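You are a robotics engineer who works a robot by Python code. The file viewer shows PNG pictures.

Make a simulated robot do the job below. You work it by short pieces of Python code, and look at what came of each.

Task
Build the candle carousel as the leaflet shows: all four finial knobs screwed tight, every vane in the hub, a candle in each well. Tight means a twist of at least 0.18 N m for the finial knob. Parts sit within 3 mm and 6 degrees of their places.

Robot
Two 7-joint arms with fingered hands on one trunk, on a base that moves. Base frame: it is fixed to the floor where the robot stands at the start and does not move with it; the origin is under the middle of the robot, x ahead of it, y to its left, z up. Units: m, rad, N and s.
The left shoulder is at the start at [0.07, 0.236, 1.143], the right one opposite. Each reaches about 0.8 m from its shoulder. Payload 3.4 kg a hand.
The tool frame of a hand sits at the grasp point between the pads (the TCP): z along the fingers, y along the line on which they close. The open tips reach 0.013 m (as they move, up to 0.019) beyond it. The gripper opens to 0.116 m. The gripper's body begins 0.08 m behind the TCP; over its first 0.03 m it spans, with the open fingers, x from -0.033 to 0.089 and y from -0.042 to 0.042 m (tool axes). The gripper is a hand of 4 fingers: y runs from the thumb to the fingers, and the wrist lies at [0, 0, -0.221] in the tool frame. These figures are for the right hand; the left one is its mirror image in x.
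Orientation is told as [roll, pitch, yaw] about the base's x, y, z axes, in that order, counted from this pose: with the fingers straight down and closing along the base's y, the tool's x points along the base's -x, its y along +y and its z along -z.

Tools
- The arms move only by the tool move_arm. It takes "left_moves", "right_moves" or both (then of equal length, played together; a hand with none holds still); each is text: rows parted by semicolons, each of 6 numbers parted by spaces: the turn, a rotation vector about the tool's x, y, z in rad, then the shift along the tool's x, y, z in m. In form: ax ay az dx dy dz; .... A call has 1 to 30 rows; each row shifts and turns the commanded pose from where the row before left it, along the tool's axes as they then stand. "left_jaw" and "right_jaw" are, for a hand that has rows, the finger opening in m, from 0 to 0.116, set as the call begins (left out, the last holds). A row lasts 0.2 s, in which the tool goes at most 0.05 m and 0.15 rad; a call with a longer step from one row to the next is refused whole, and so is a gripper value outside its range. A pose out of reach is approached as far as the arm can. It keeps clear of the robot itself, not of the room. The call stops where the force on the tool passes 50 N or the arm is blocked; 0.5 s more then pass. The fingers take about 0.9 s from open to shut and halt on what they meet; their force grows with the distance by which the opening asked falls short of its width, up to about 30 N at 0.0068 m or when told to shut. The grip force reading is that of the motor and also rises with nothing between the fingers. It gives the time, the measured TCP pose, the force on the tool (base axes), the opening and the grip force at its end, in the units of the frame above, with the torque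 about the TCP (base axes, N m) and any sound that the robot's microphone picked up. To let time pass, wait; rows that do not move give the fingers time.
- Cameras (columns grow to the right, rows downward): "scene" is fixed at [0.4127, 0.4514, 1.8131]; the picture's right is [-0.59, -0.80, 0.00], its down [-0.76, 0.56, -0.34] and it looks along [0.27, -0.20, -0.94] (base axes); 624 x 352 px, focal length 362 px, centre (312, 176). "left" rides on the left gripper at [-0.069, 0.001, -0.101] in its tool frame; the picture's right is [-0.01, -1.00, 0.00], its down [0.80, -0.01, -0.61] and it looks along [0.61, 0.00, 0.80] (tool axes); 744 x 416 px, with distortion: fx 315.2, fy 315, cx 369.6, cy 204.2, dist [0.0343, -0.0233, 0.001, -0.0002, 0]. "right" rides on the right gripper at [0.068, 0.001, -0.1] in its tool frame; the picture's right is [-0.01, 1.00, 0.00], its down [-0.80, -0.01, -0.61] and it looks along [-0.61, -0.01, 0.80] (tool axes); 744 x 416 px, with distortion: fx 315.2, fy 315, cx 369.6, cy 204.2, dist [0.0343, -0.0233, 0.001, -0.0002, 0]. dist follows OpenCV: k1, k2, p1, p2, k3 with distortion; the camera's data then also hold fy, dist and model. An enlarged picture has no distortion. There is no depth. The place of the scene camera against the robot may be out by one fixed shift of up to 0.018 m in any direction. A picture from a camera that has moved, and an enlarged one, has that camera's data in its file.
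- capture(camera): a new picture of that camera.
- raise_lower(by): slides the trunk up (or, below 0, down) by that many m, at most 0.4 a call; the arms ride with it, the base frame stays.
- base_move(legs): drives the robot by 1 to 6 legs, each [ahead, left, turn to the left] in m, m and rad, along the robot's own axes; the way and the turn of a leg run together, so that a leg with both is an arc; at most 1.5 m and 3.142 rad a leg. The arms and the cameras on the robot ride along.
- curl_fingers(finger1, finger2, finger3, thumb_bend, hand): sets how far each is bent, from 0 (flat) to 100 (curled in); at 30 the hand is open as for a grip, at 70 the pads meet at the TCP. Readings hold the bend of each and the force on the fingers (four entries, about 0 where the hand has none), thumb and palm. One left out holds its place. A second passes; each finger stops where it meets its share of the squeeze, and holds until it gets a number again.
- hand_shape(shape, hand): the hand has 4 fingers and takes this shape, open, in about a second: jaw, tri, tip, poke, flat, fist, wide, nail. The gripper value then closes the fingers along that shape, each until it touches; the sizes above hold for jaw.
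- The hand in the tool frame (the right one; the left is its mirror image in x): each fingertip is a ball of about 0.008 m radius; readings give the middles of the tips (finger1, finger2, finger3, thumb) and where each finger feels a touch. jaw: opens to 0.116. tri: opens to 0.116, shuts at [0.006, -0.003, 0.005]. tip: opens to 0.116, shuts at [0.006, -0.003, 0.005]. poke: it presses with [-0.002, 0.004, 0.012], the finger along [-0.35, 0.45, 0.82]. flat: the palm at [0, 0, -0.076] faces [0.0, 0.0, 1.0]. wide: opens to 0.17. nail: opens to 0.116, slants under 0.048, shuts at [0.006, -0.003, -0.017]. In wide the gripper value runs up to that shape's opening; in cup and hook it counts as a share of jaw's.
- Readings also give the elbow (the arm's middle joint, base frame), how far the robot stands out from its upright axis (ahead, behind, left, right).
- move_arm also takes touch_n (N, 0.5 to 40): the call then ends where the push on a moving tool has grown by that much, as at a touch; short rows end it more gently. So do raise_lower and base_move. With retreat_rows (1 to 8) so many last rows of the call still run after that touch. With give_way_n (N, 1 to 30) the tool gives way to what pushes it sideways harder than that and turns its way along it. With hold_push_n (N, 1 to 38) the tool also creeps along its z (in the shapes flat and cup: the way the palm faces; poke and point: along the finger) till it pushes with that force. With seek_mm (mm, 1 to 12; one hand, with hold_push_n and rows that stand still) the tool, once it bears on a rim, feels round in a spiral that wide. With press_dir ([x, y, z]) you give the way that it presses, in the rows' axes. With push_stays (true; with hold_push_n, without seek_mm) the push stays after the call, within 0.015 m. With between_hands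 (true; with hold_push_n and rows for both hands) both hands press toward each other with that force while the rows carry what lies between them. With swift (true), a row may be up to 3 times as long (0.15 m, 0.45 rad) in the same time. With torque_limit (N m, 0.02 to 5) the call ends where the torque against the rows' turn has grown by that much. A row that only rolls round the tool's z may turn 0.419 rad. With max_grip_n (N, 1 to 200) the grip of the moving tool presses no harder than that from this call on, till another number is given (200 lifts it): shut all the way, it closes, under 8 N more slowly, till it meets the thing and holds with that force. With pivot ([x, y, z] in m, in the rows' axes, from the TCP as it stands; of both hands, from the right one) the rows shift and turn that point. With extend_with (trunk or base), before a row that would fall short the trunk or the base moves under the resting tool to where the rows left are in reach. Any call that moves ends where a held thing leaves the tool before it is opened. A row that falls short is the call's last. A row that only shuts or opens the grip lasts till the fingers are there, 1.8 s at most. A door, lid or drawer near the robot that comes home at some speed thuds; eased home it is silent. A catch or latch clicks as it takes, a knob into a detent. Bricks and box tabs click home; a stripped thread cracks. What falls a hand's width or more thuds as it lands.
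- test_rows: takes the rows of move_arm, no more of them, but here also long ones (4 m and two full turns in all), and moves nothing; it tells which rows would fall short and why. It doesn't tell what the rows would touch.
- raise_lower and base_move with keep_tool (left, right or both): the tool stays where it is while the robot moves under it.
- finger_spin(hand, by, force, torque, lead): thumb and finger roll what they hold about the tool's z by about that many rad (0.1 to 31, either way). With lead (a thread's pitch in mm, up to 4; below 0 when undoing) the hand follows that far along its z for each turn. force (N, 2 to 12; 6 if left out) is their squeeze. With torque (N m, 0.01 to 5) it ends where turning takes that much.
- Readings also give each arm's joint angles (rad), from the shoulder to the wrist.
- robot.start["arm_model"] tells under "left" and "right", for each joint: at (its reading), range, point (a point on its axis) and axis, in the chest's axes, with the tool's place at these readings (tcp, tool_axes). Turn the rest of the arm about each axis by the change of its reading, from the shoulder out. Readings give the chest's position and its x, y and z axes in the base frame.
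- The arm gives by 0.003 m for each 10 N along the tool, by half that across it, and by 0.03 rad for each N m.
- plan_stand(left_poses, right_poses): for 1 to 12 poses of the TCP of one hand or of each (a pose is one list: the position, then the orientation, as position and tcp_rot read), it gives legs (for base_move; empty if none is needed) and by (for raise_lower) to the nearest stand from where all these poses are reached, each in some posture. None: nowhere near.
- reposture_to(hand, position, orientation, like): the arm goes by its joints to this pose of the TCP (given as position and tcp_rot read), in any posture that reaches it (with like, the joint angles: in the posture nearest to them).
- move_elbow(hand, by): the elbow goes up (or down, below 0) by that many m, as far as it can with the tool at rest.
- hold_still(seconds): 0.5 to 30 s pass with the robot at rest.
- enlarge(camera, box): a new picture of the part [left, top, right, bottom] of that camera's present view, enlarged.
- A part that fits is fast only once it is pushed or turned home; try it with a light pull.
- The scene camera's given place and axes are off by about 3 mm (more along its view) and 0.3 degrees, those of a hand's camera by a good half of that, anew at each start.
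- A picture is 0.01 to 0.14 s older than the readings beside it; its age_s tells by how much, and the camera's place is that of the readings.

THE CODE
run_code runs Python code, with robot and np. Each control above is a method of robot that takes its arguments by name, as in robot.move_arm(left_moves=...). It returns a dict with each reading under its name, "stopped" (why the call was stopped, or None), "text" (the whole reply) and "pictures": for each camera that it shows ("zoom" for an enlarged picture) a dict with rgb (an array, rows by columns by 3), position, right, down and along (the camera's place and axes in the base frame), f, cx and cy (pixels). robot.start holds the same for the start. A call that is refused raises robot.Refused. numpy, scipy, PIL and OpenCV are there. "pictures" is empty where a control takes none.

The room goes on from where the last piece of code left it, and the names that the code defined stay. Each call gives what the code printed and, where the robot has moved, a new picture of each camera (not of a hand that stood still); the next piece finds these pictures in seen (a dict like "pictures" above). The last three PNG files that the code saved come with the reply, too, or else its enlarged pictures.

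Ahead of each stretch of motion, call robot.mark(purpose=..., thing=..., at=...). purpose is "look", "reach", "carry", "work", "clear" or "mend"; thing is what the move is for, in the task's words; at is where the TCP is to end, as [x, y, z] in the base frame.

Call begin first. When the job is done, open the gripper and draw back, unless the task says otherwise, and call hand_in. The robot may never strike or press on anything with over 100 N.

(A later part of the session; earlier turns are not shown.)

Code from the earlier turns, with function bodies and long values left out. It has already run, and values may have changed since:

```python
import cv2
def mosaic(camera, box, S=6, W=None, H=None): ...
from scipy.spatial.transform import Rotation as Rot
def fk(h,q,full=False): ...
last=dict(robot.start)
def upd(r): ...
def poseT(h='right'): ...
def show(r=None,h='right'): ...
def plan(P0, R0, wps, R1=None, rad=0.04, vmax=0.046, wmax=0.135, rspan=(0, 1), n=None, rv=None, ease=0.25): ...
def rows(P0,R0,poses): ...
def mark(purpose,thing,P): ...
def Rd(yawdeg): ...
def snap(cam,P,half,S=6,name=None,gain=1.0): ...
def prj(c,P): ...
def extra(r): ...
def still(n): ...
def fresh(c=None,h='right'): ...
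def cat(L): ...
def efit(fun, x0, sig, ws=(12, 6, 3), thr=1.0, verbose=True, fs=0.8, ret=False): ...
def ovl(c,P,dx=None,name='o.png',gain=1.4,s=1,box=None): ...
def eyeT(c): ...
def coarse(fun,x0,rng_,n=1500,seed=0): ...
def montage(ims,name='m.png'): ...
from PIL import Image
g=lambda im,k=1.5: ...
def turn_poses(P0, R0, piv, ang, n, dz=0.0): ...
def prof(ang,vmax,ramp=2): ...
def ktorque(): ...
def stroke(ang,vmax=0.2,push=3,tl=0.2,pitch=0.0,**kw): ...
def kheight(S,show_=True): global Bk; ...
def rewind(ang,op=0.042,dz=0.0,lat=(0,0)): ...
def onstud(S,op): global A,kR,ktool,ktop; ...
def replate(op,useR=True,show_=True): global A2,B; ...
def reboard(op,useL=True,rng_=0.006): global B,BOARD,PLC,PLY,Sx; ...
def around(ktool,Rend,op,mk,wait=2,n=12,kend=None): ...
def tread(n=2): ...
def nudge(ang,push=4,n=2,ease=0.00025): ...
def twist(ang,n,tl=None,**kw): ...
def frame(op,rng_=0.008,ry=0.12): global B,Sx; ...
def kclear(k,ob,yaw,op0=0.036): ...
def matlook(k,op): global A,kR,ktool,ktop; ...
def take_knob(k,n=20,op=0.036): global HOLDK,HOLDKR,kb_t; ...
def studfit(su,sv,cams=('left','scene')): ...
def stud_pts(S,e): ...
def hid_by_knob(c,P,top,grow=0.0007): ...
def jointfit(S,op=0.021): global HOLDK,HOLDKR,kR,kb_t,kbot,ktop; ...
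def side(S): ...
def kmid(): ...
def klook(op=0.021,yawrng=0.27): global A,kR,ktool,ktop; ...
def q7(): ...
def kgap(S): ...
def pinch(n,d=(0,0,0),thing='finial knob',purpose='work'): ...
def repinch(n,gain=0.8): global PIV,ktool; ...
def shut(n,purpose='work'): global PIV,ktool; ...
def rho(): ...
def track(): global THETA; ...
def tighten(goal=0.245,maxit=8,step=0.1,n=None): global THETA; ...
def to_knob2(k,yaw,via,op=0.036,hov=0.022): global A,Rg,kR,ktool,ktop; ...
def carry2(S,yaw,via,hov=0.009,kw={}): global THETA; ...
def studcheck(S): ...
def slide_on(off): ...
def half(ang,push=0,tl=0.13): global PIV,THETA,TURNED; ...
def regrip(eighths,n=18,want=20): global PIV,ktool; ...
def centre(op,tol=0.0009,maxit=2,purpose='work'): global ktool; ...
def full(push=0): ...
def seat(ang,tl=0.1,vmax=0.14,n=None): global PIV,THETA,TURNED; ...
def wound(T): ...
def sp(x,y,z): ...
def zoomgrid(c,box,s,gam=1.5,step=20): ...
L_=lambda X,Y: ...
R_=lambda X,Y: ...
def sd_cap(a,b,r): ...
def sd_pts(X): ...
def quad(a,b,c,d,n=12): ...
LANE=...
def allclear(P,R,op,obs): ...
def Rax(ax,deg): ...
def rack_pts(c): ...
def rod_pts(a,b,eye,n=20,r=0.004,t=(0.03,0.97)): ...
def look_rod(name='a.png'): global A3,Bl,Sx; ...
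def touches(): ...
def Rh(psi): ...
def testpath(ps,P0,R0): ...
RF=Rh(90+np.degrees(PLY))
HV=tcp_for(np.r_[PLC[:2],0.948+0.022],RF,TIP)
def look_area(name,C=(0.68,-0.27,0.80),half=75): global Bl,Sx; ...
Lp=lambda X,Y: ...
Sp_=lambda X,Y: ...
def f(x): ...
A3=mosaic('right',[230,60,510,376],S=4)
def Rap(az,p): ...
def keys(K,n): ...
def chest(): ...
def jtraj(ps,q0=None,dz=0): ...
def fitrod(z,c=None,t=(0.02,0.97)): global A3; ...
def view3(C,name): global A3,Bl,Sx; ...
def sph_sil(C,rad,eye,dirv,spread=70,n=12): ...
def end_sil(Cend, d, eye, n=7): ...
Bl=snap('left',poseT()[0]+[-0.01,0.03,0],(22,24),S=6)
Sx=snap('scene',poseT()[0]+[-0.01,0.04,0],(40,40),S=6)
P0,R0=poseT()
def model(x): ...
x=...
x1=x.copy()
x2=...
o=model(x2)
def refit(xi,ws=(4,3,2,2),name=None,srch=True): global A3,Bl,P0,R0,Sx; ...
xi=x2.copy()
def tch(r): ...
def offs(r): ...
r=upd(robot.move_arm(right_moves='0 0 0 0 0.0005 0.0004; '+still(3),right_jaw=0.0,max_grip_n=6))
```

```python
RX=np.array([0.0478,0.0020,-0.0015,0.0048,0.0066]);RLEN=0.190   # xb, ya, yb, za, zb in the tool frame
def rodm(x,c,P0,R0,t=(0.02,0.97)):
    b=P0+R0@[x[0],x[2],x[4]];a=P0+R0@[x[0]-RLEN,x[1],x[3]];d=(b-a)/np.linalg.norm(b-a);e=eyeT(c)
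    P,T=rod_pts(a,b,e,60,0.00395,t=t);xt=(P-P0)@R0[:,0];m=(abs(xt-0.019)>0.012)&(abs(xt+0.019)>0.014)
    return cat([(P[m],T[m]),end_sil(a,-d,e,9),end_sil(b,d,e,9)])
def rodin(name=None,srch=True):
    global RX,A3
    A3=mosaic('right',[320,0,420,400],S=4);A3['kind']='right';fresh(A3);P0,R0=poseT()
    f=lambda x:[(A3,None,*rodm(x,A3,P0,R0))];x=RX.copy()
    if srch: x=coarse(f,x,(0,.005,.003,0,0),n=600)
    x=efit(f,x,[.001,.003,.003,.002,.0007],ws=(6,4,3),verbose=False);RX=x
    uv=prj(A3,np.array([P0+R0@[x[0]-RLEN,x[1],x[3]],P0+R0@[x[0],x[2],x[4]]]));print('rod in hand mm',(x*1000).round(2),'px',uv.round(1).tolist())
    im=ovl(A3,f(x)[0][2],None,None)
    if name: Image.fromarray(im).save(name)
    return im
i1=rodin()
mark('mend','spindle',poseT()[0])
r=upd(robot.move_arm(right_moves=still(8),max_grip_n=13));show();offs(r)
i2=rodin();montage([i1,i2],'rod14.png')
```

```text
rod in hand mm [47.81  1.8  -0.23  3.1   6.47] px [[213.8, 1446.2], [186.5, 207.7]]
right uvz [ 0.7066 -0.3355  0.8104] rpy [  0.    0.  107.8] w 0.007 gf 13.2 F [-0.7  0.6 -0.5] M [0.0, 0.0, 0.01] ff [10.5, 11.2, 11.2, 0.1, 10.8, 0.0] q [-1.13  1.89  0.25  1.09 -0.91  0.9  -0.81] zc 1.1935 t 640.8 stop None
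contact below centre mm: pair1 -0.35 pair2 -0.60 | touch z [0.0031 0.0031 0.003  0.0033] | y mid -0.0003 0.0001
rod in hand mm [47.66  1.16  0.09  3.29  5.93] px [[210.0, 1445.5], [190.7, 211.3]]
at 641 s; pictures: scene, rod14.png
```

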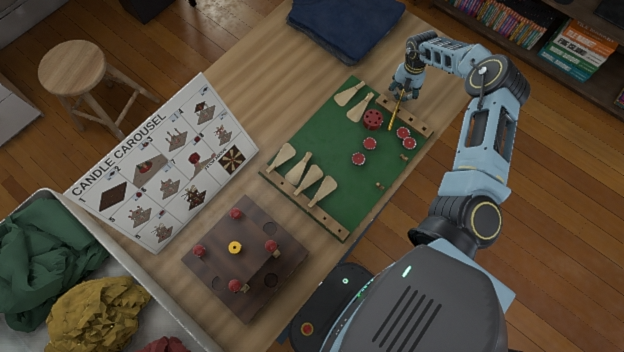

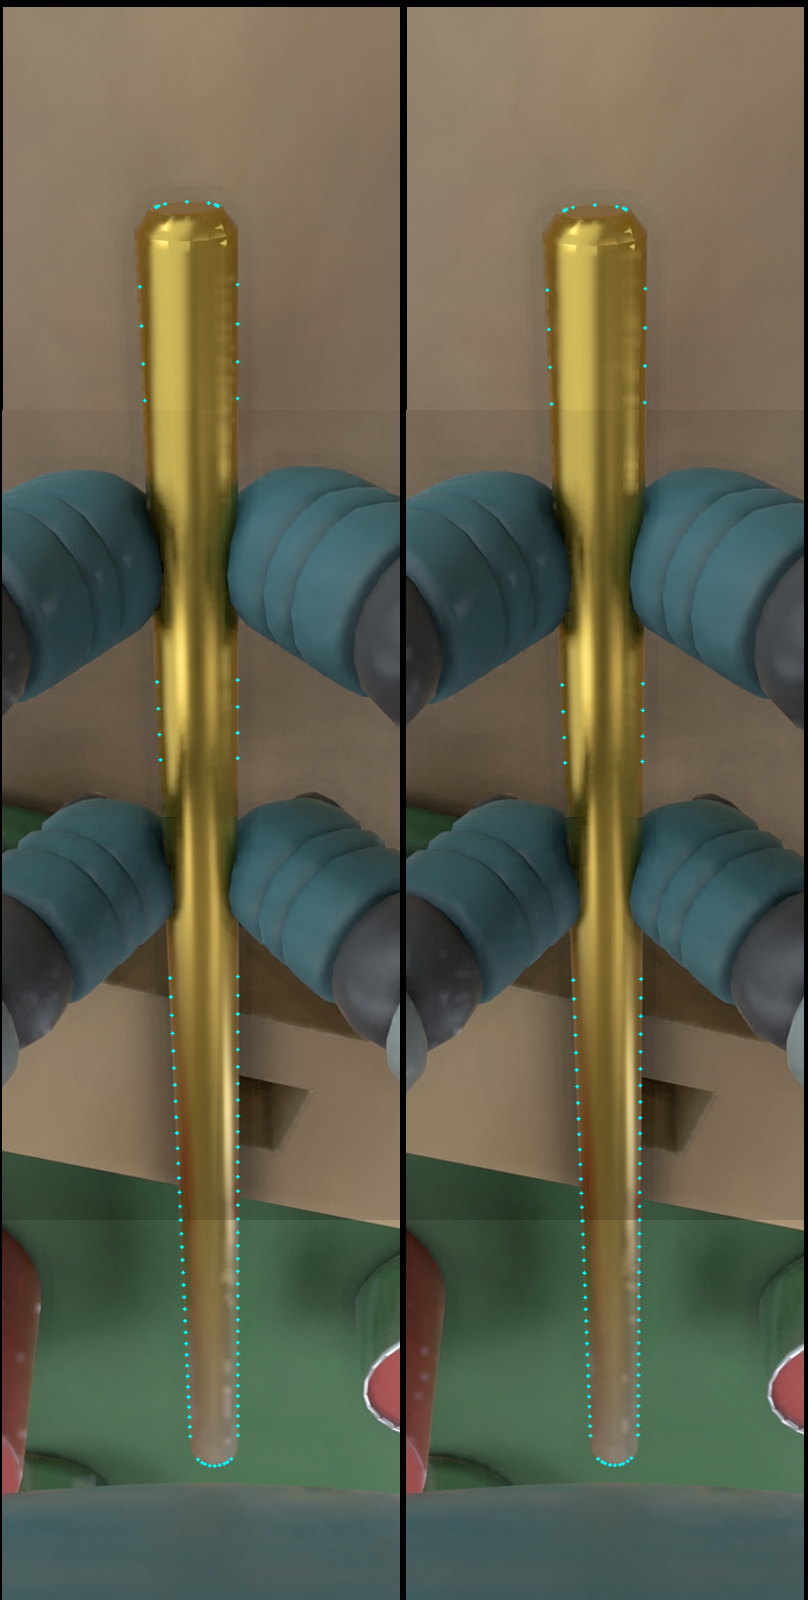

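```python
def slow(ps,mk=('carry','spindle'),**kw):
    global r
    P0,R0=poseT();t=testpath(ps,P0,R0)
    if 'every row is in reach' not in t: print(t);raise RuntimeError('reach')
    mark(mk[0],mk[1],ps[-1][0]);r=upd(robot.move_arm(right_moves=rows(P0,R0,ps),**kw));show();extra(r);return r
P0,R0=poseT();ps=plan(P0,R0,[P0+[0,0,0.034]],None,vmax=0.005,ease=0.35)
slow(ps);offs(r);i3=rodin();montage([i2,i3],'rod15.png')
```

```text
right uvz [ 0.7077 -0.3343  0.8444] rpy [  0.    0.  107.8] w 0.0073 gf 13.1 F [-0.2  0.5 -0.6] M [-0.05, -0.01, 0.01] ff [10.3, 11.2, 11.3, 0.0, 10.8, 0.1] q [-0.86  1.83  0.13  1.17 -1.05  0.99 -0.74] zc 1.1935 t 643.3 stop None
  >> right_touch: [[0.019, 0.0023, 0.0023], [-0.0188, 0.0042, 0.0033], [-0.0187, -0.0043, 0.0034], [0.0192, -0.0055, 0.0025]]
contact below centre mm: pair1 -1.15 pair2 -0.30 | touch z [0.0023 0.0033 0.0034 0.0025] | y mid -0.0003 0.0001
rod in hand mm [47.72  0.98 -0.07  4.32  5.59] px [[208.9, 1439.2], [188.6, 211.4]]
at 643 s; pictures: scene, right, rod15.png
```

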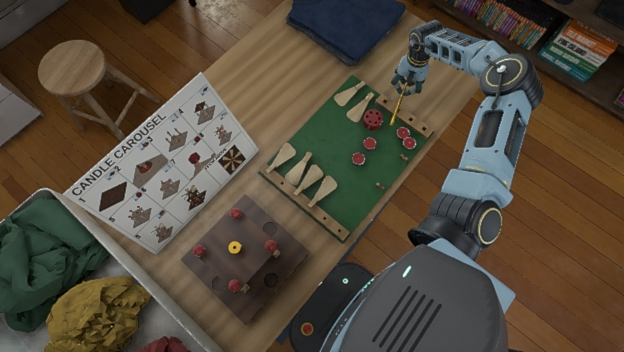

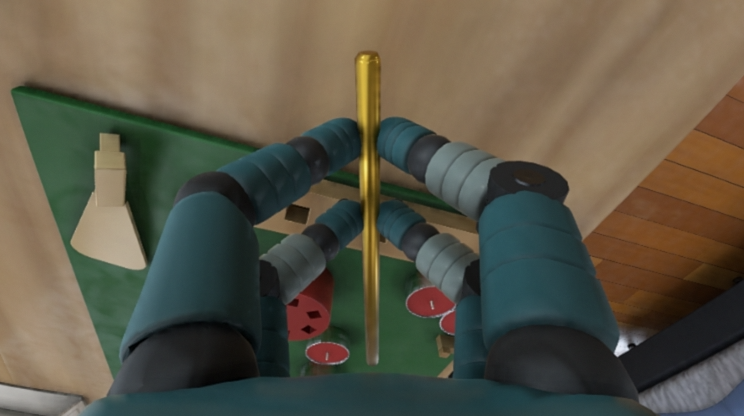

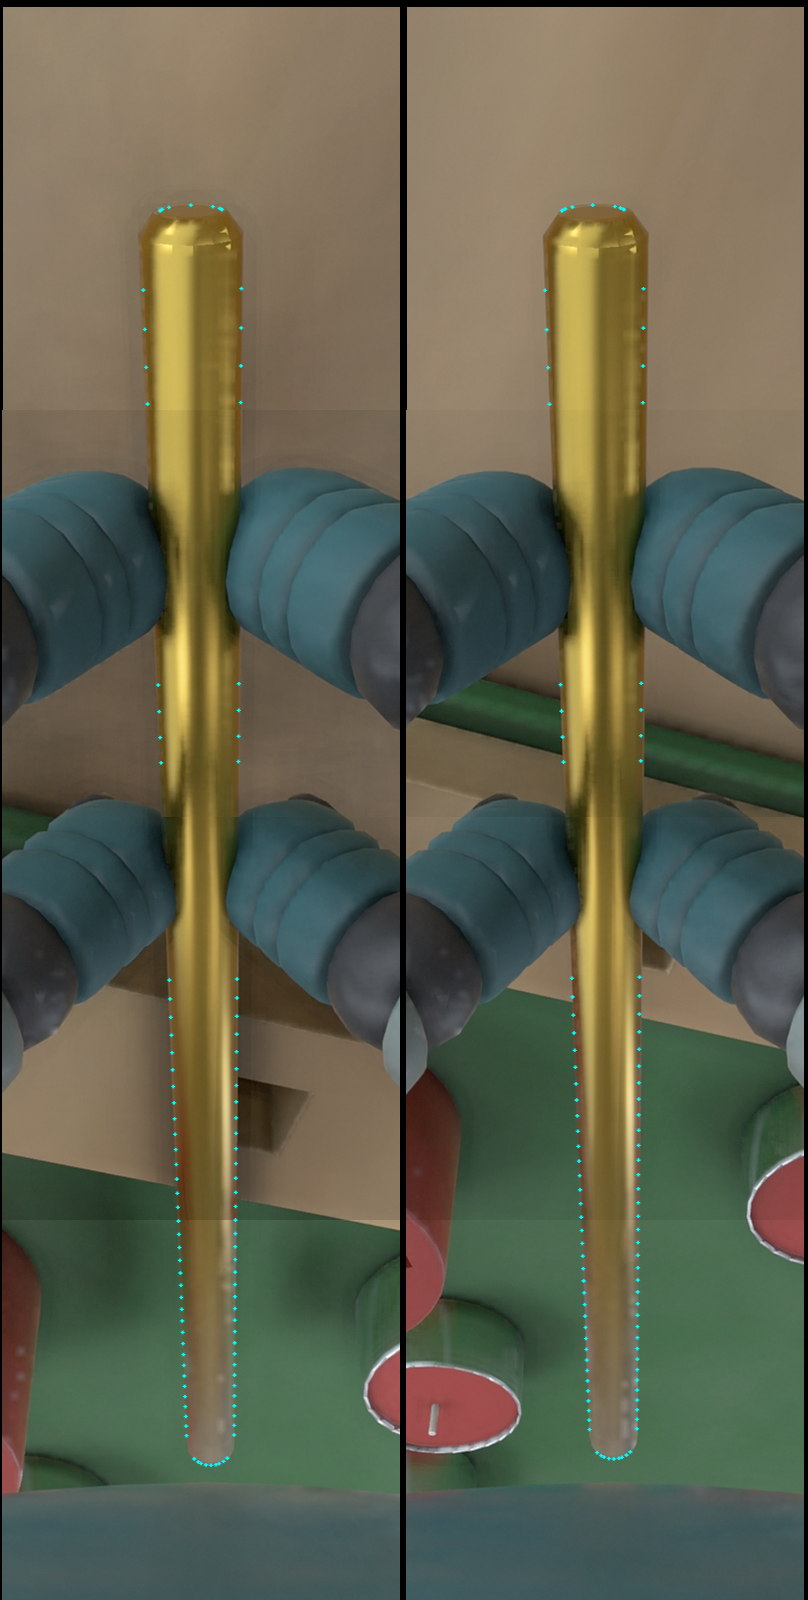

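```python
rodin(srch=False)
r=upd(robot.hold_still(seconds=0.8));show();offs(r);i4=rodin(srch=False)
```

```text
rod in hand mm [47.8   0.98 -0.05  4.29  5.24] px [[208.9, 1439.1], [188.8, 211.4]]
right uvz [ 0.7076 -0.3343  0.8444] rpy [  0.    0.  107.8] w 0.0073 gf 12.9 F [-0.  -0.5 -0.9] M [-0.04, -0.06, 0.03] ff [10.4, 11.1, 11.3, 0.1, 10.8, 0.1] q [-0.85  1.83  0.13  1.17 -1.05  0.99 -0.74] zc 1.1935 t 644.1 stop None
contact below centre mm: pair1 -0.80 pair2 -0.55 | touch z [0.0022 0.0033 0.0029 0.0033] | y mid -0.0003 0.0001
rod in hand mm [47.93  0.98  0.01  4.26  4.71] px [[208.9, 1439.0], [189.5, 211.1]]
at 644 s; pictures: scene, 2891_zoom.png, 2892_zoom.png, 2893_zoom.png
```

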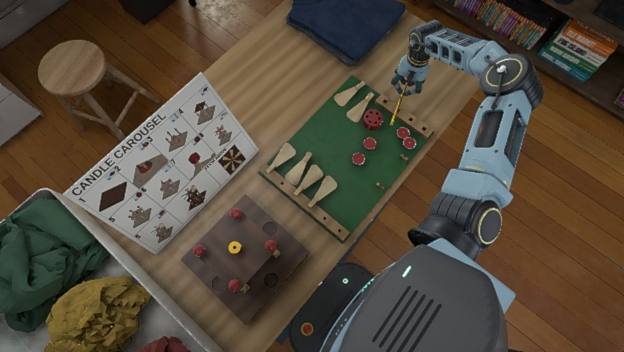

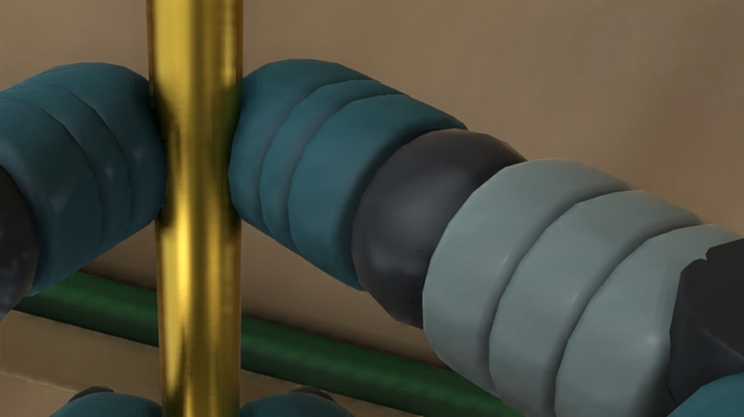

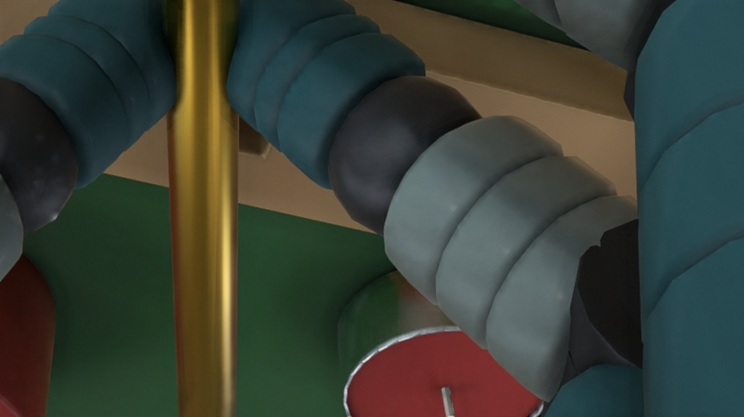

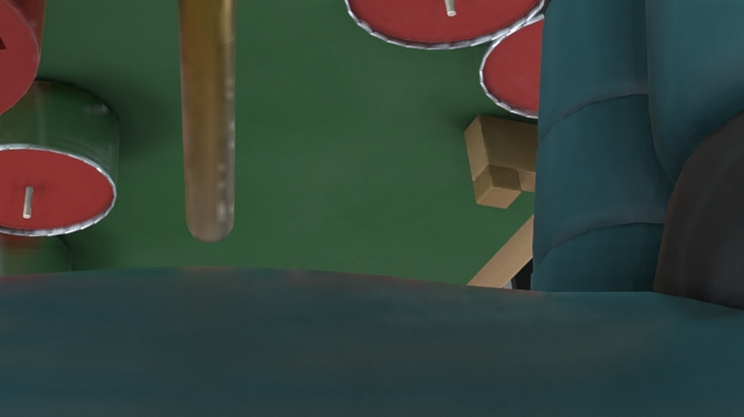

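```python
from scipy.interpolate import PchipInterpolator
P0,R0=poseT();TIP=np.array([-0.1422,0.001,0.0043])
K=np.array([[*P0,-72.2,0],[0.70,-0.31,0.885,-140,16],[0.71,-0.235,0.93,-205,34],[0.73,-0.10,1.02,-250,70],[0.738,0.11,1.10,-268,90],[0.7364,0.356,1.112,-271.1,90]])
fK=PchipInterpolator(np.arange(6),K,axis=0)
def seg_poses(t0,t1,n,ease=0.3):
    tt=np.linspace(0,1,2001);v=np.minimum(1,np.minimum(tt,1-tt)/ease);x=np.cumsum(v);x/=x[-1]
    return [(k[:3],Rap(k[3],k[4])) for k in fK(t0+(t1-t0)*np.interp(np.arange(1,n+1)/n,tt,x))]
ps=[(k[:3],Rap(k[3],k[4])) for k in fK(np.linspace(0,5,51)[1:])]
J=jtraj(ps);print(np.c_[J[1::2].round(2),np.array([P+R@TIP for P,R in ps])[1::2].round(3)])
print(testpath(ps[1::2],P0,R0)[:200])
```

```text
[[-0.68   1.84  -0.03   1.27  -1.14   0.96  -0.4    0.     0.693 -0.19   0.842]
 [-0.6    1.91  -0.13   1.34  -1.17   0.93  -0.08   0.     0.725 -0.189  0.842]
 [-0.62   1.99  -0.17   1.38  -1.16   0.93   0.22   0.     0.755 -0.194  0.842]
 [-0.68   2.07  -0.15   1.39  -1.12   0.96   0.49   0.     0.782 -0.206  0.842]
 [-0.76   2.14  -0.11   1.35  -1.05   1.03   0.71   0.     0.803 -0.222  0.842]
 [-0.85   2.2   -0.07   1.27  -0.95   1.13   0.89   0.     0.819 -0.241  0.842]
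 [-0.94   2.25  -0.02   1.17  -0.83   1.25   1.06   0.     0.829 -0.258  0.843]
 [-1.03   2.29   0.02   1.06  -0.71   1.38   1.21   0.     0.831 -0.273  0.844]
 [-1.11   2.32   0.06   0.95  -0.59   1.51   1.36   0.     0.826 -0.282  0.845]
 [-1.15   2.37  -0.     0.87  -0.41   1.62   1.47   0.     0.815 -0.283  0.847]
 [-1.15   2.36  -0.     0.84  -0.3    1.73   1.62   0.01   0.8   -0.275  0.85 ]
 [-1.15   2.35  -0.     0.83  -0.17   1.84   1.77   0.02   0.783 -0.255  0.854]
 [-1.15   2.33  -0.     0.83  -0.01   1.94   1.93   0.02   0.766 -0.224  0.862]
 [-1.15   2.32   0.     0.86   0.16   2.     2.06   0.01   0.754 -0.185  0.872]
 [-1.15   2.28   0.07   0.92   0.26   2.01   2.19   0.     0.746 -0.142  0.885]
 [-1.01   2.24   0.04   1.13   0.32   1.9    2.29   0.     0.741 -0.095  0.9  ]
 [-0.86   2.2    0.01   1.34   0.39   1.78   2.36   0.     0.739 -0.042  0.917]
 [-0.75   2.18  -0.01   1.54   0.47   1.64   2.39   0.     0.738  0.012  0.935]
 [-0.68   2.17  -0.01   1.71   0.54   1.49   2.38   0.     0.738  0.066  0.949]
 [-0.67   2.19   0.04   1.84   0.61   1.35   2.36   0.     0.739  0.114  0.958]
 [-0.69   2.23   0.13   1.95   0.69   1.21   2.32   0.     0.739  0.16   0.962]
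 [-0.75   2.28   0.25   2.02   0.79   1.08   2.26   0.     0.739  0.208  0.965]
 [-0.84   2.34   0.39   2.07   0.92   0.95   2.19   0.     0.739  0.257  0.968]
 [-0.94   2.43   0.55   2.08   1.06   0.84   2.1    0.     0.738  0.308  0.969]
 [-1.04   2.54   0.7    2.06   1.21   0.74   2.     0.     0.737  0.36   0.97 ]]
right hand would fall short: row 10, 11, 12, 13, 14, 15, 16, 17 (row 10: joint 1 at its end (1 is at the shoulder); short by 0.005 m and 0.035 rad; another posture of the arm reaches the last pose; wi
at 644 s; pictures: scene
```

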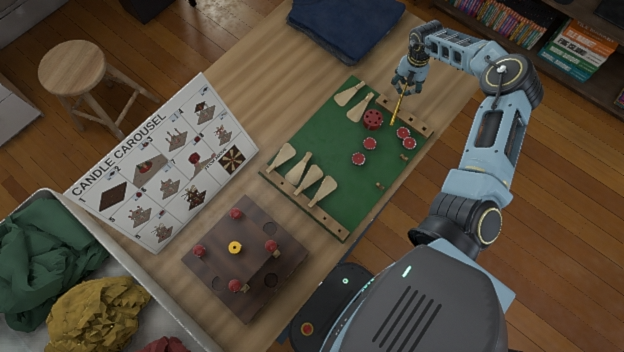

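```python
K=np.array([[*P0,-72.2,0],[0.675,-0.265,0.88,-140,13],[0.655,-0.16,0.92,-205,30],[0.70,-0.03,1.015,-252,68],[0.738,0.15,1.105,-269,90],[0.7364,0.356,1.112,-271.1,90]])
fK=PchipInterpolator(np.arange(6),K,axis=0)
ps=[(k[:3],Rap(k[3],k[4])) for k in fK(np.linspace(0,5,51)[1:])]
J=jtraj(ps);print(np.c_[J[1::2].round(2),np.array([P+R@TIP for P,R in ps])[1::2].round(3)])
print(testpath(ps[1::2],P0,R0)[:200])
```

```text
[[-0.59   1.83  -0.09   1.32  -1.17   0.97  -0.37   0.     0.689 -0.18   0.843]
 [-0.46   1.9   -0.27   1.44  -1.19   0.91  -0.03   0.     0.715 -0.17   0.844]
 [-0.45   1.99  -0.32   1.53  -1.18   0.88   0.29   0.     0.741 -0.166  0.844]
 [-0.49   2.08  -0.33   1.6   -1.16   0.88   0.59   0.     0.763 -0.169  0.844]
 [-0.53   2.16  -0.3    1.63  -1.11   0.92   0.85   0.     0.78  -0.176  0.844]
 [-0.58   2.21  -0.27   1.64  -1.03   0.98   1.08   0.     0.791 -0.186  0.844]
 [-0.62   2.26  -0.24   1.63  -0.93   1.05   1.28   0.     0.794 -0.197  0.844]
 [-0.64   2.29  -0.22   1.61  -0.82   1.12   1.46   0.     0.79  -0.206  0.844]
 [-0.67   2.3   -0.2    1.59  -0.7    1.2    1.61   0.     0.779 -0.211  0.844]
 [-0.68   2.31  -0.18   1.56  -0.58   1.28   1.75   0.     0.765 -0.21   0.845]
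 [-0.72   2.31  -0.15   1.51  -0.45   1.39   1.87   0.     0.75  -0.202  0.847]
 [-0.77   2.29  -0.11   1.43  -0.29   1.52   1.98   0.     0.735 -0.184  0.851]
 [-0.81   2.26  -0.07   1.38  -0.14   1.62   2.1    0.     0.724 -0.155  0.858]
 [-0.81   2.22  -0.05   1.38   0.01   1.66   2.21   0.     0.718 -0.118  0.868]
 [-0.77   2.19  -0.04   1.45   0.13   1.64   2.3    0.     0.716 -0.077  0.882]
 [-0.72   2.16  -0.03   1.54   0.23   1.59   2.36   0.     0.718 -0.032  0.898]
 [-0.68   2.14  -0.01   1.65   0.33   1.51   2.41   0.     0.724  0.016  0.918]
 [-0.65   2.12   0.03   1.75   0.43   1.41   2.43   0.     0.73   0.065  0.938]
 [-0.66   2.12   0.09   1.85   0.52   1.3    2.42   0.     0.736  0.112  0.955]
 [-0.7    2.14   0.18   1.94   0.6    1.18   2.39   0.     0.739  0.154  0.963]
 [-0.76   2.19   0.27   2.     0.68   1.07   2.34   0.     0.739  0.193  0.965]
 [-0.83   2.24   0.39   2.05   0.78   0.96   2.28   0.     0.739  0.233  0.967]
 [-0.91   2.31   0.51   2.08   0.89   0.86   2.21   0.     0.739  0.275  0.969]
 [-1.     2.39   0.64   2.08   1.01   0.77   2.12   0.     0.738  0.317  0.969]
 [-1.1    2.49   0.77   2.06   1.14   0.68   2.03   0.     0.737  0.36   0.97 ]]
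every row is in reach
right fingertips at the last pose, as now bent (base frame): [[0.645, 0.517, 1.129], [0.645, 0.517, 1.091], [0.627, 0.514, 1.091], [0.627, 0.512, 1.129]]
at 644 s; pictures: scene
```

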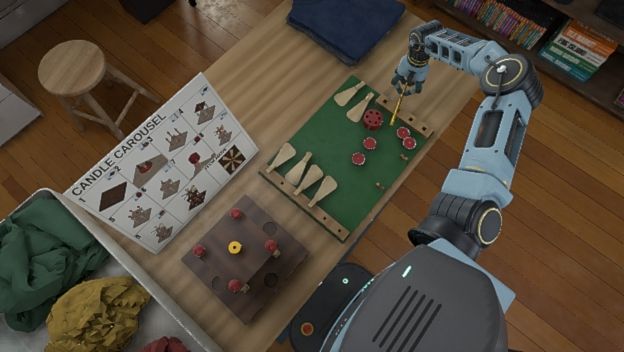

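```python
slow(seg_poses(0,1.1,24));offs(r);i5=rodin();montage([i4,i5],'rod16.png')
```

```text
right uvz [ 0.6723 -0.2578  0.8821] rpy [ 0.3 14.4 33.5] w 0.0073 gf 13.1 F [ 0.7  0.  -0.6] M [-0.05, 0.03, 0.02] ff [10.2, 11.0, 11.3, 0.1, 10.2, 0.0] q [-0.56  2.19 -0.3   1.63 -1.05  0.93  0.94] zc 1.1935 t 649.3 stop None
  >> right_touch: [[0.0191, 0.0035, 0.0022], [-0.0191, 0.0033, 0.0018], [-0.0192, -0.004, 0.0022], [0.0184, -0.0039, 0.0021]]
contact below centre mm: pair1 -1.55 pair2 -1.65 | touch z [0.0022 0.0018 0.0022 0.0021] | y mid -0.0007 0.0001
rod in hand mm [47.79  1.48  0.26  3.21  4.39] px [[211.9, 1445.7], [192.6, 214.0]]
at 649 s; pictures: scene, right, rod16.png
```

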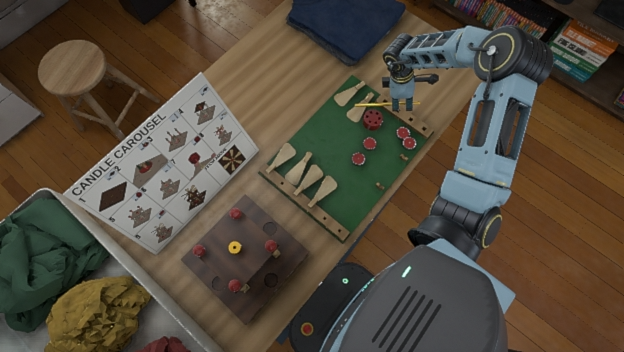

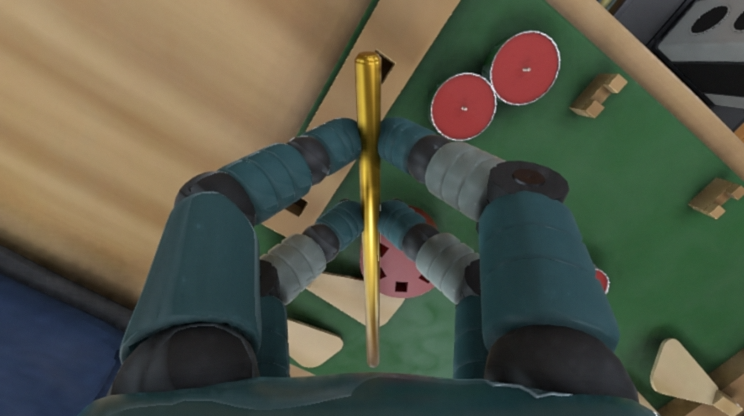

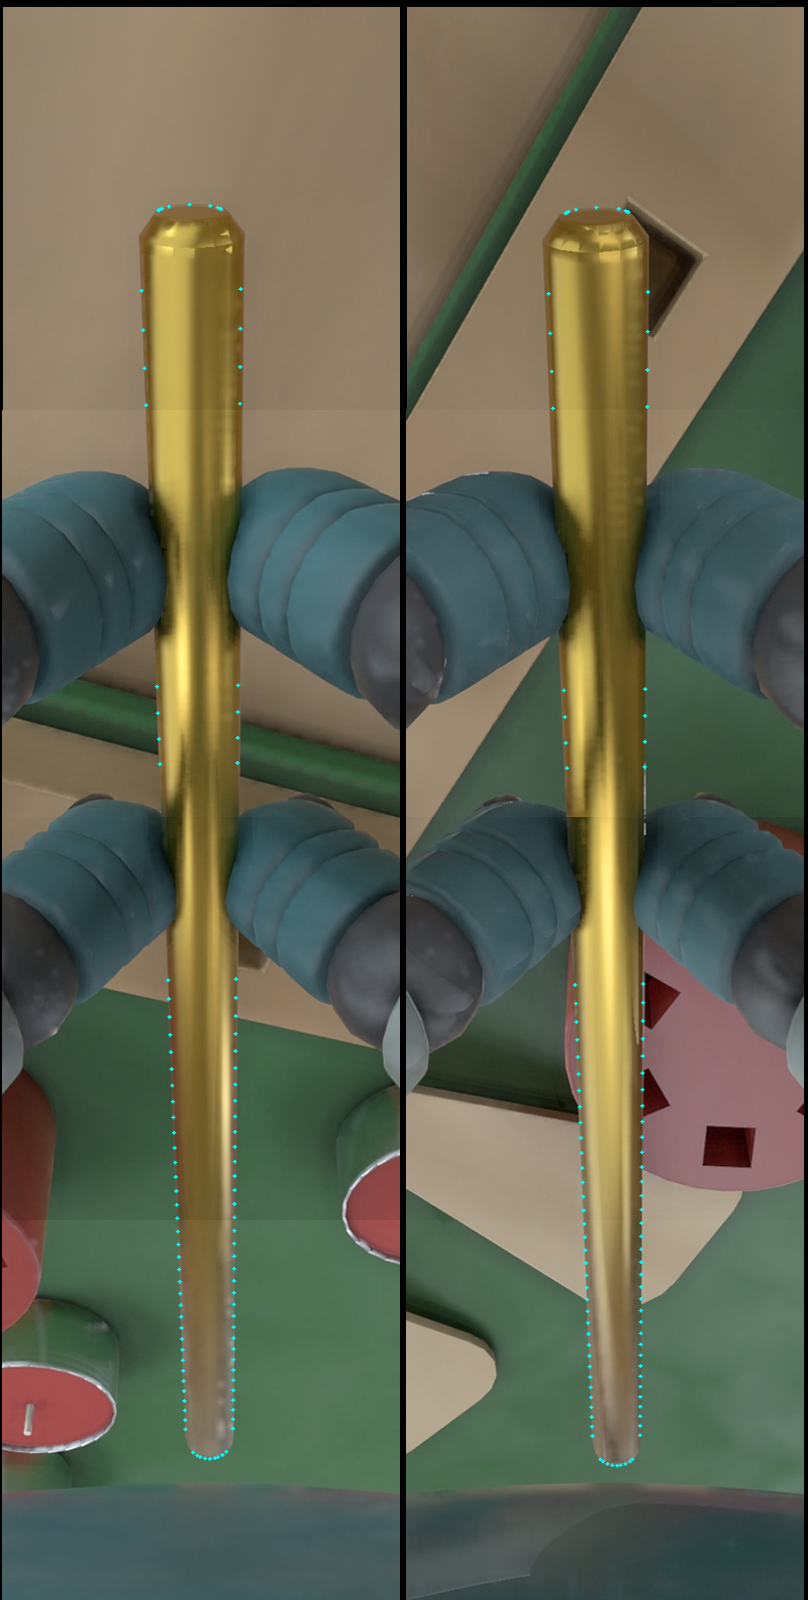

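```python
CON=np.array([0,0,0.004]);COM=np.array([-0.047,0,0.004])
def bias(ps,q0,Pst,Rst,dt=0.2,con=CON,com=COM,series=False):
    Q=np.vstack([q0,jtraj(ps,q0)[:,:7]]);Rs=[Rst]+[R for P,R in ps];tot=np.zeros(3);S=[]
    for i in range(len(ps)):
        q=(Q[i]+Q[i+1])/2;qd=(Q[i+1]-Q[i])/dt;h=0.02
        pt=lambda q:(lambda P,R:P+R@con)(*fk('right',q))
        a=(pt(q+qd*h)-2*pt(q)+pt(q-qd*h))/h**2;R=fk('right',q)[1]
        w=Rot.from_matrix(Rs[i].T@Rs[i+1]).as_rotvec()/dt
        tot+=(np.cross(w,np.cross(w,con-com))-R.T@a)*dt;S.append(tot.copy())
    return (np.array(S),Q) if series else tot
qA=np.array([-0.85,1.83,0.13,1.17,-1.05,0.99,-0.74]);PA=K[0,:3];RA_=Rap(K[0,3],0)
print('stage1',bias(seg_poses(0,1.1,24),qA,PA,RA_))
Pl=PA-[0,0,0.034];print('lift',bias(plan(Pl,RA_,[PA],None,vmax=0.005,ease=0.35),np.array([-1.13,1.89,0.25,1.09,-0.91,0.9,-0.81]),Pl,RA_))
Pq=np.array([0.5242,-0.2474,0.8302]);Rq=Rax((0,1,0),4.4)@Rd(-0.4)
psf=plan(Pq,Rq,[np.array([0.56,-0.235,0.93]),np.array([0.68,-0.11,1.07]),np.array([0.738,0.14,1.15]),HV],RF,rspan=(0,0.62),rad=0.09,vmax=0.04,wmax=0.11)[:10]
S,Q=bias(psf,np.array([0.9,2.06,-1.64,1.98,-1.55,0.91,1.48]),Pq,Rq,series=True);print('failed move',S[-3:],Q[-1])
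P0,R0=poseT();q0=np.array(last['right_joint angles'])
S,Q=bias(seg_poses(1.1,5,60),q0,P0,R0,series=True);print('rest in 60 rows');print(S[4::5])
```

```text
stage1 [-0.0308 -0.0341 -0.013 ]
lift [ 0.0025 -0.0008 -0.0035]
failed move [[-0.0524 -0.0872  0.0618]
 [-0.0642 -0.085   0.0669]
 [-0.0751 -0.0808  0.0722]] [ 1.0062  1.6449 -1.1476  1.4422 -0.9279  1.9514  2.0115]
rest in 60 rows
[[-0.     -0.0009 -0.0005]
 [-0.001  -0.0031 -0.0005]
 [-0.0033 -0.0095  0.0023]
 [-0.0077 -0.0211  0.0152]
 [-0.0163 -0.0284  0.0535]
 [-0.0326 -0.0255  0.0856]
 [-0.0519 -0.0115  0.1016]
 [-0.0539  0.0147  0.111 ]
 [-0.043   0.0464  0.1109]
 [-0.0391  0.0669  0.1077]
 [-0.0393  0.0749  0.1059]
 [-0.0394  0.0761  0.1055]]
at 649 s; pictures: none, as the robot has not moved
```

```python
P0,R0=poseT()
Bl=snap('left',P0+[0.01,0.0,0],(22,18),S=6);Sx=snap('scene',P0+[0.01,0.0,0],(28,28),S=6)
A6=mosaic('right',[345,110,400,240],S=6);A6['kind']='right'
montage([cv2.resize(g(A6['rgb']),None,fx=1.6,fy=1.6,interpolation=cv2.INTER_CUBIC),np.vstack([cv2.resize(g(Bl['rgb'],1.7)[::-1,::-1],(880,720),interpolation=cv2.INTER_CUBIC),cv2.resize(g(Sx['rgb']),(880,880),interpolation=cv2.INTER_CUBIC)])],'rod17.png')
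print(last['right_fingertips'])
```

```text
[[0.0195, 0.008, 0.0039], [-0.0192, 0.0096, 0.0031], [-0.0185, -0.0094, 0.0042], [0.0188, -0.0095, 0.0035]]
at 649 s; pictures: rod17.png
```

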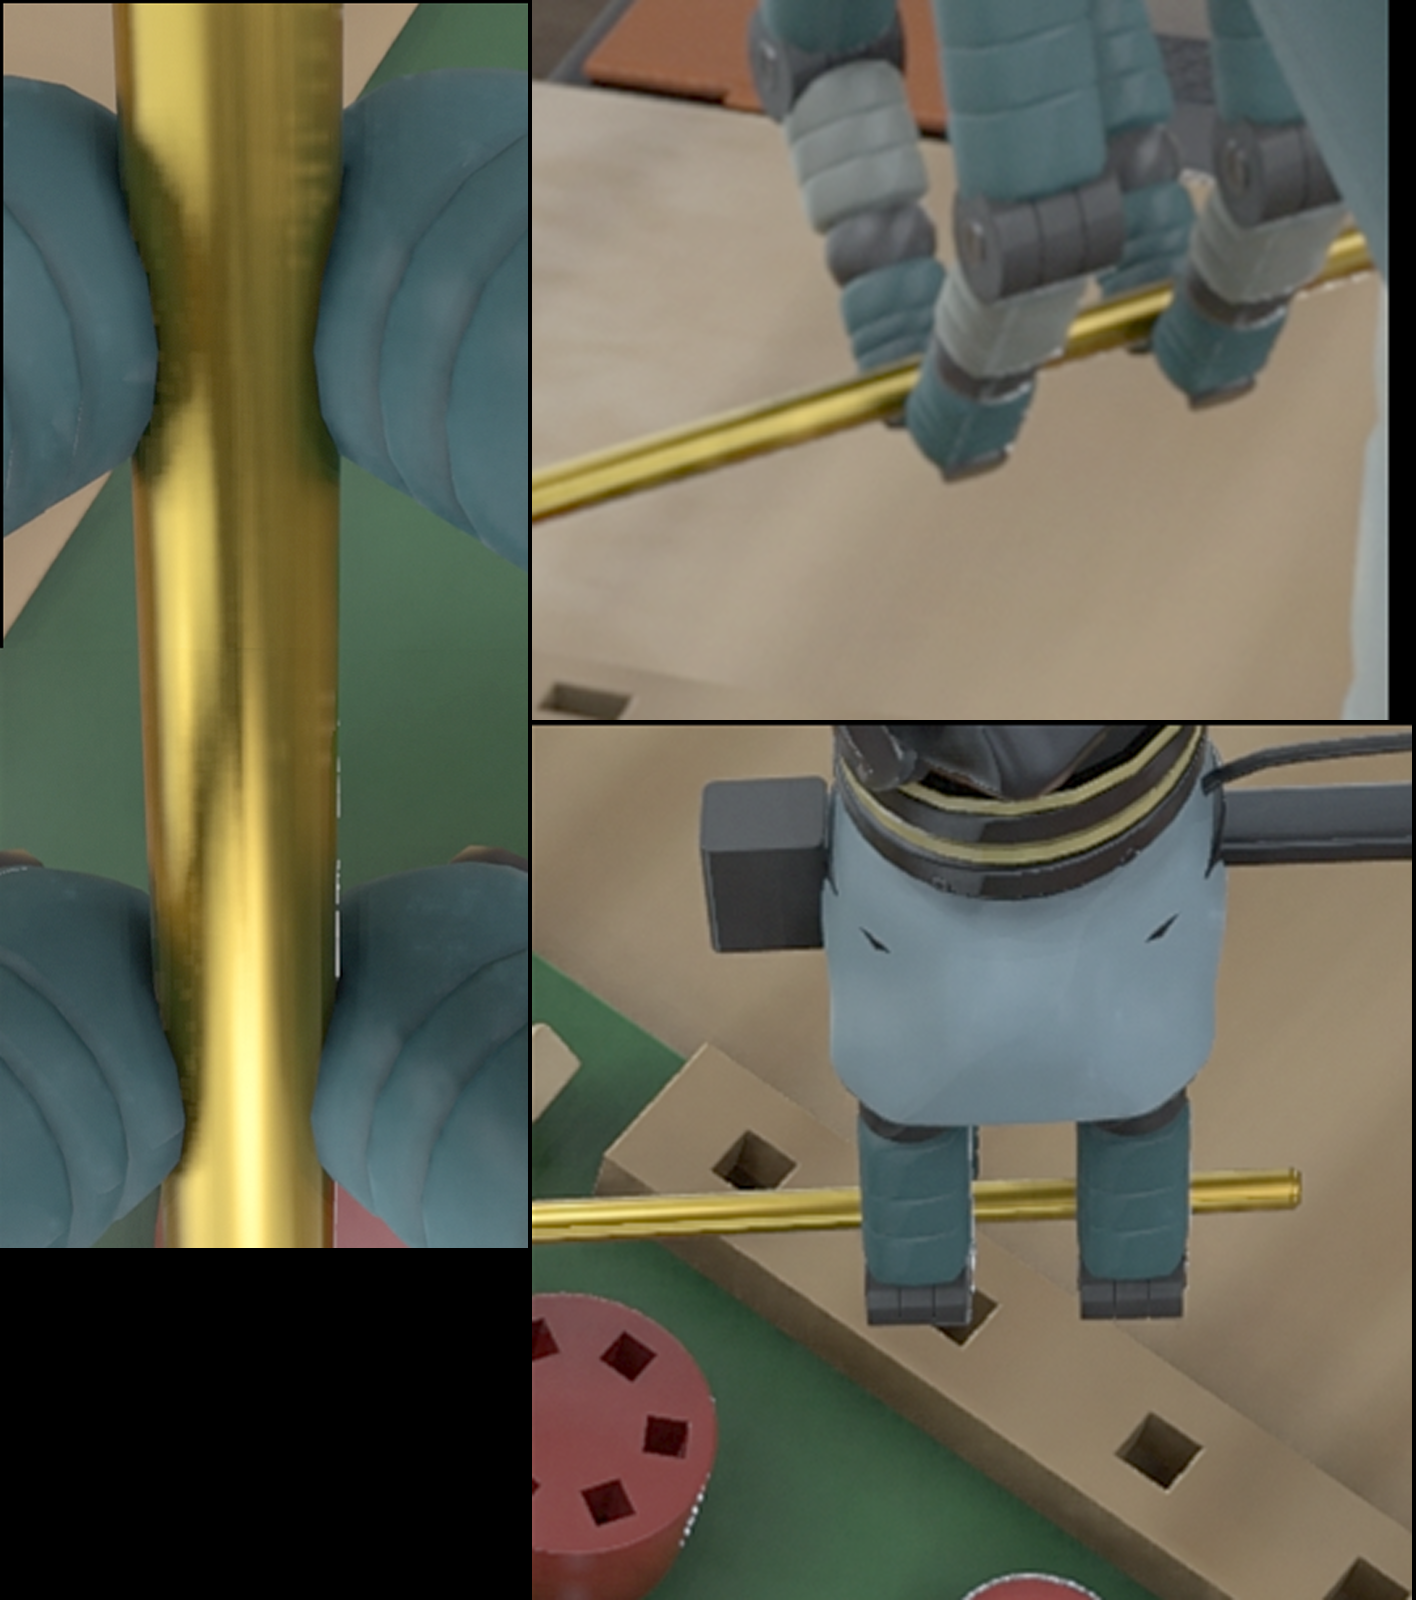

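```python
LOG=[('stage1',649.3,RX.copy(),A3,A6)]
P0,R0=poseT();Q=np.array([0.5265,-0.2768,0.8125])
K2=np.array([[*P0,-146.5,14.4],[0.60,-0.272,0.852,-167,6],[0.545,-0.2765,0.827,-178,1],[*Q,-180,0]])
f2=PchipInterpolator([0,0.5,0.86,1],K2,axis=0)
tt=np.linspace(0,1,2001);v=np.minimum(1,np.minimum(tt/0.25,(1-tt)/0.4));xx=np.cumsum(v);xx/=xx[-1];n=9
ps=[(k[:3],Rap(k[3],k[4])) for k in f2(np.interp(np.arange(1,n+1)/n,tt,xx))]
for P,R in ps:
    X=P+np.linspace(-0.142,0.048,40)[:,None]*R[:,0]+R[:,2]*0.002
    print((P+R@TIP).round(3),{k:round((LANE[k](X).min()-0.004)*1000) for k in('rack','hub','vane')},allclear(P,R,0.004,{'rack':LANE['rack']}))
slow(ps,mk=('mend','spindle'));offs(r);i6=rodin();montage([i5,i6],'rod18.png')
```

```text
[ 0.786 -0.185  0.842] {'rack': 63, 'hub': 29, 'vane': 45} {'rack': 56.9}
[ 0.776 -0.199  0.841] {'rack': 55, 'hub': 24, 'vane': 40} {'rack': 51.2}
[ 0.76  -0.219  0.838] {'rack': 44, 'hub': 19, 'vane': 33} {'rack': 42.4}
[ 0.74  -0.237  0.834] {'rack': 33, 'hub': 18, 'vane': 37} {'rack': 33.0}
[ 0.719 -0.253  0.829] {'rack': 23, 'hub': 26, 'vane': 53} {'rack': 23.4}
[ 0.696 -0.267  0.824] {'rack': 17, 'hub': 43, 'vane': 73} {'rack': 13.4}
[ 0.68  -0.273  0.817] {'rack': 10, 'hub': 55, 'vane': 88} {'rack': 4.0}
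[ 0.672 -0.275  0.81 ] {'rack': 3, 'hub': 61, 'vane': 96} {'rack': 2.1}
[ 0.669 -0.276  0.808] {'rack': 1, 'hub': 63, 'vane': 99} {'rack': 3.6}
right uvz [ 0.5234 -0.2778  0.8132] rpy [-0.2 -0.1 -0.2] w 0.0068 gf 13.2 F [-0.3 -0.5 -0.6] M [-0.02, 0.02, 0.0] ff [10.1, 11.0, 11.2, 0.0, 10.0, 0.1] q [-0.09  2.1  -1.15  1.86 -0.83  0.38  1.  ] zc 1.1936 t 651.7 stop None
  >> right_touch: [[0.0182, 0.0031, 0.0015], [-0.0187, 0.0039, 0.0022], [-0.019, -0.0038, 0.0024], [0.0196, -0.0043, 0.0022]]
contact below centre mm: pair1 -1.65 pair2 -1.35 | touch z [0.0015 0.0022 0.0024 0.0022] | y mid -0.0004 0.0001
rod in hand mm [47.82  1.31  0.09  3.57  3.75] px [[210.9, 1443.4], [190.4, 215.5]]
at 652 s; pictures: scene, right, rod18.png
```

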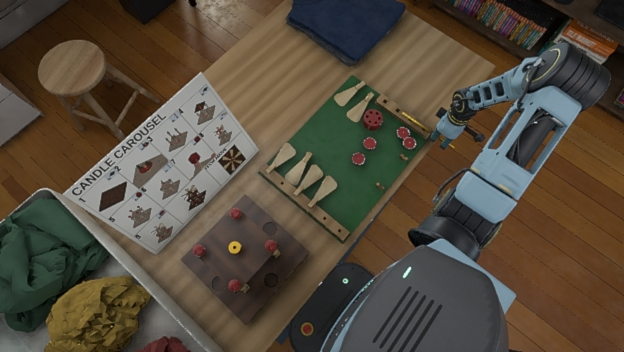

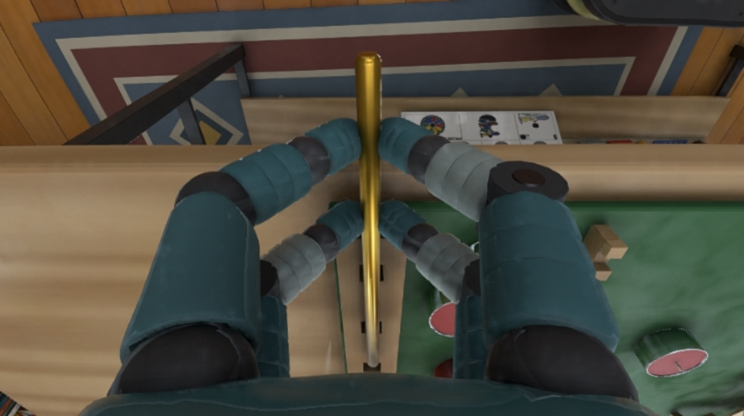

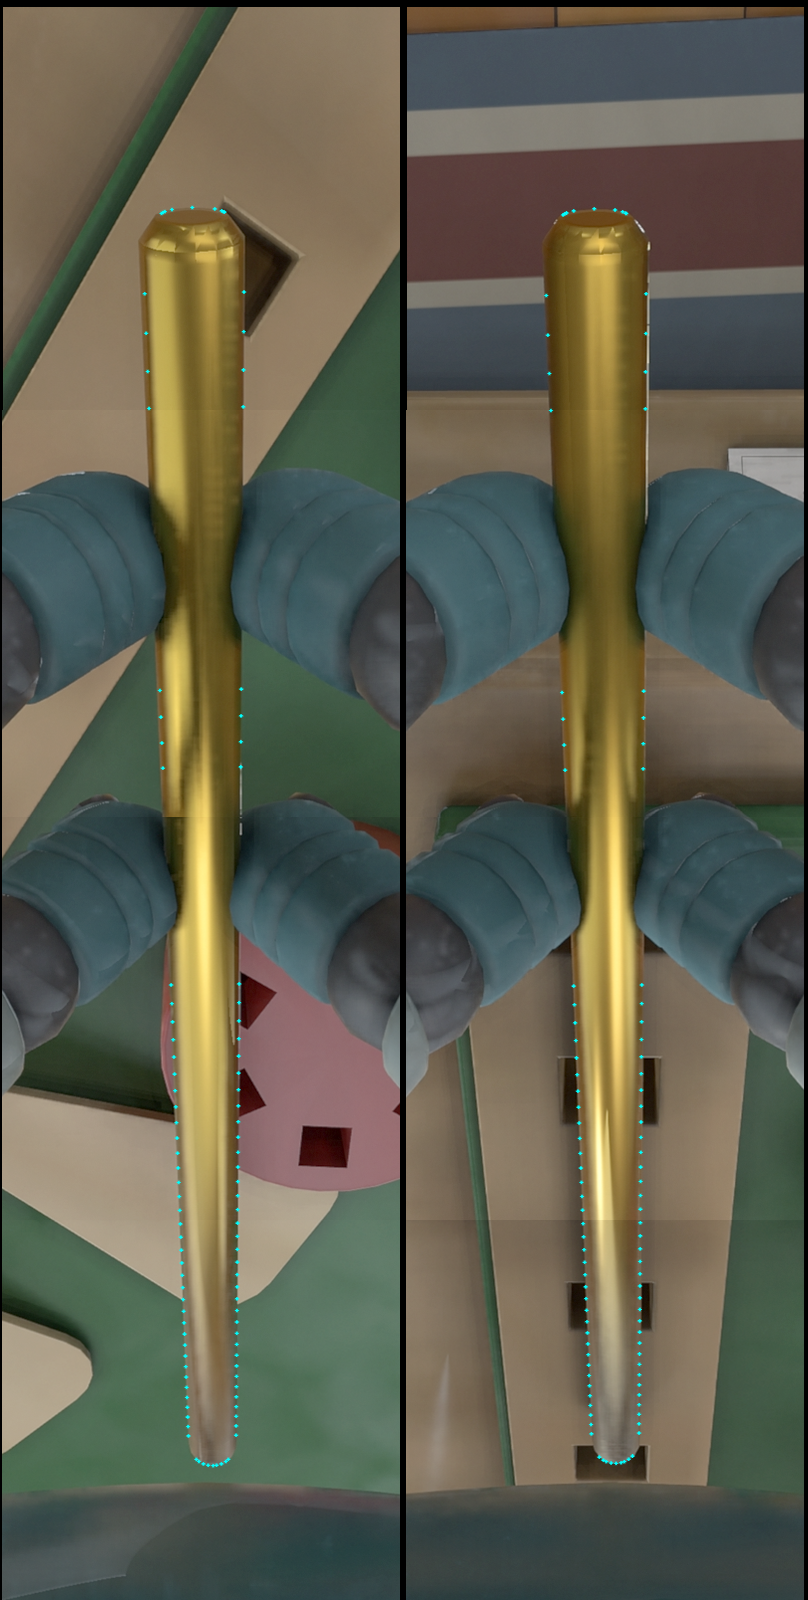

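```python
print('bias setdown',bias(ps,np.array([-0.56,2.19,-0.3,1.63,-1.05,0.93,0.94]),P0,R0),jtraj(ps,np.array([-0.56,2.19,-0.3,1.63,-1.05,0.93,0.94]))[-1])
def strip():
    c=mosaic('right',[345,40,400,372],S=6);return cv2.GaussianBlur(c['rgb'].astype(np.float32).mean(2),(0,0),1.0)
WIN={'Bend':(55,130,90,240),'Aend':(1880,1960,110,220),'tip1L':(440,760,10,110),'tip1R':(440,760,215,320),'tip2L':(940,1200,10,120),'tip2R':(940,1200,215,320)}
def shifts(a,b):
    o={}
    for k,(y0,y1,x0,x1) in WIN.items():
        M=np.eye(2,3,dtype=np.float32)
        try: cv2.findTransformECC(a[y0:y1,x0:x1],b[y0:y1,x0:x1],M,cv2.MOTION_TRANSLATION,(3,100,1e-5),None,3);o[k]=M[:,2].round(2).tolist()
        except Exception as e:o[k]=None
    return o
s0=strip()
r=upd(robot.hold_still(seconds=2.0));show();offs(r);s1=strip();print(shifts(s0,s1));i7=rodin(srch=False)
Image.fromarray(np.hstack([s0,s1]).astype(np.uint8)).save('rod19.png')
```

```text
bias setdown [ 0.0047 -0.0706 -0.0094] [-0.0949  2.0988 -1.1242  1.8513 -0.8474  0.3949  1.0326  0.0001]
right uvz [ 0.5235 -0.2773  0.8137] rpy [-0.3 -0.1 -0.2] w 0.0066 gf 13.2 F [-0.6  0.2 -1.1] M [0.02, 0.03, 0.01] ff [9.9, 11.3, 11.5, 0.0, 9.6, 0.0] q [-0.09  2.11 -1.15  1.86 -0.83  0.38  1.  ] zc 1.1936 t 653.7 stop None
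contact below centre mm: pair1 -1.90 pair2 -2.10 | touch z [0.0023 0.0018 0.0013 0.0014] | y mid -0.001 0.0001
{'Bend': [-9.920000076293945, 0.949999988079071], 'Aend': [3.319999933242798, -1.850000023841858], 'tip1L': [-6.639999866485596, -2.0899999141693115], 'tip1R': [-4.889999866485596, 0.6000000238418579], 'tip2L': [-1.6699999570846558, -0.2199999988079071], 'tip2R': [-2.299999952316284, 0.46000000834465027]}
rod in hand mm [47.89  1.91 -0.42  3.61  3.2 ] px [[214.5, 1443.0], [183.7, 216.2]]
at 654 s; pictures: scene, rod19.png
```

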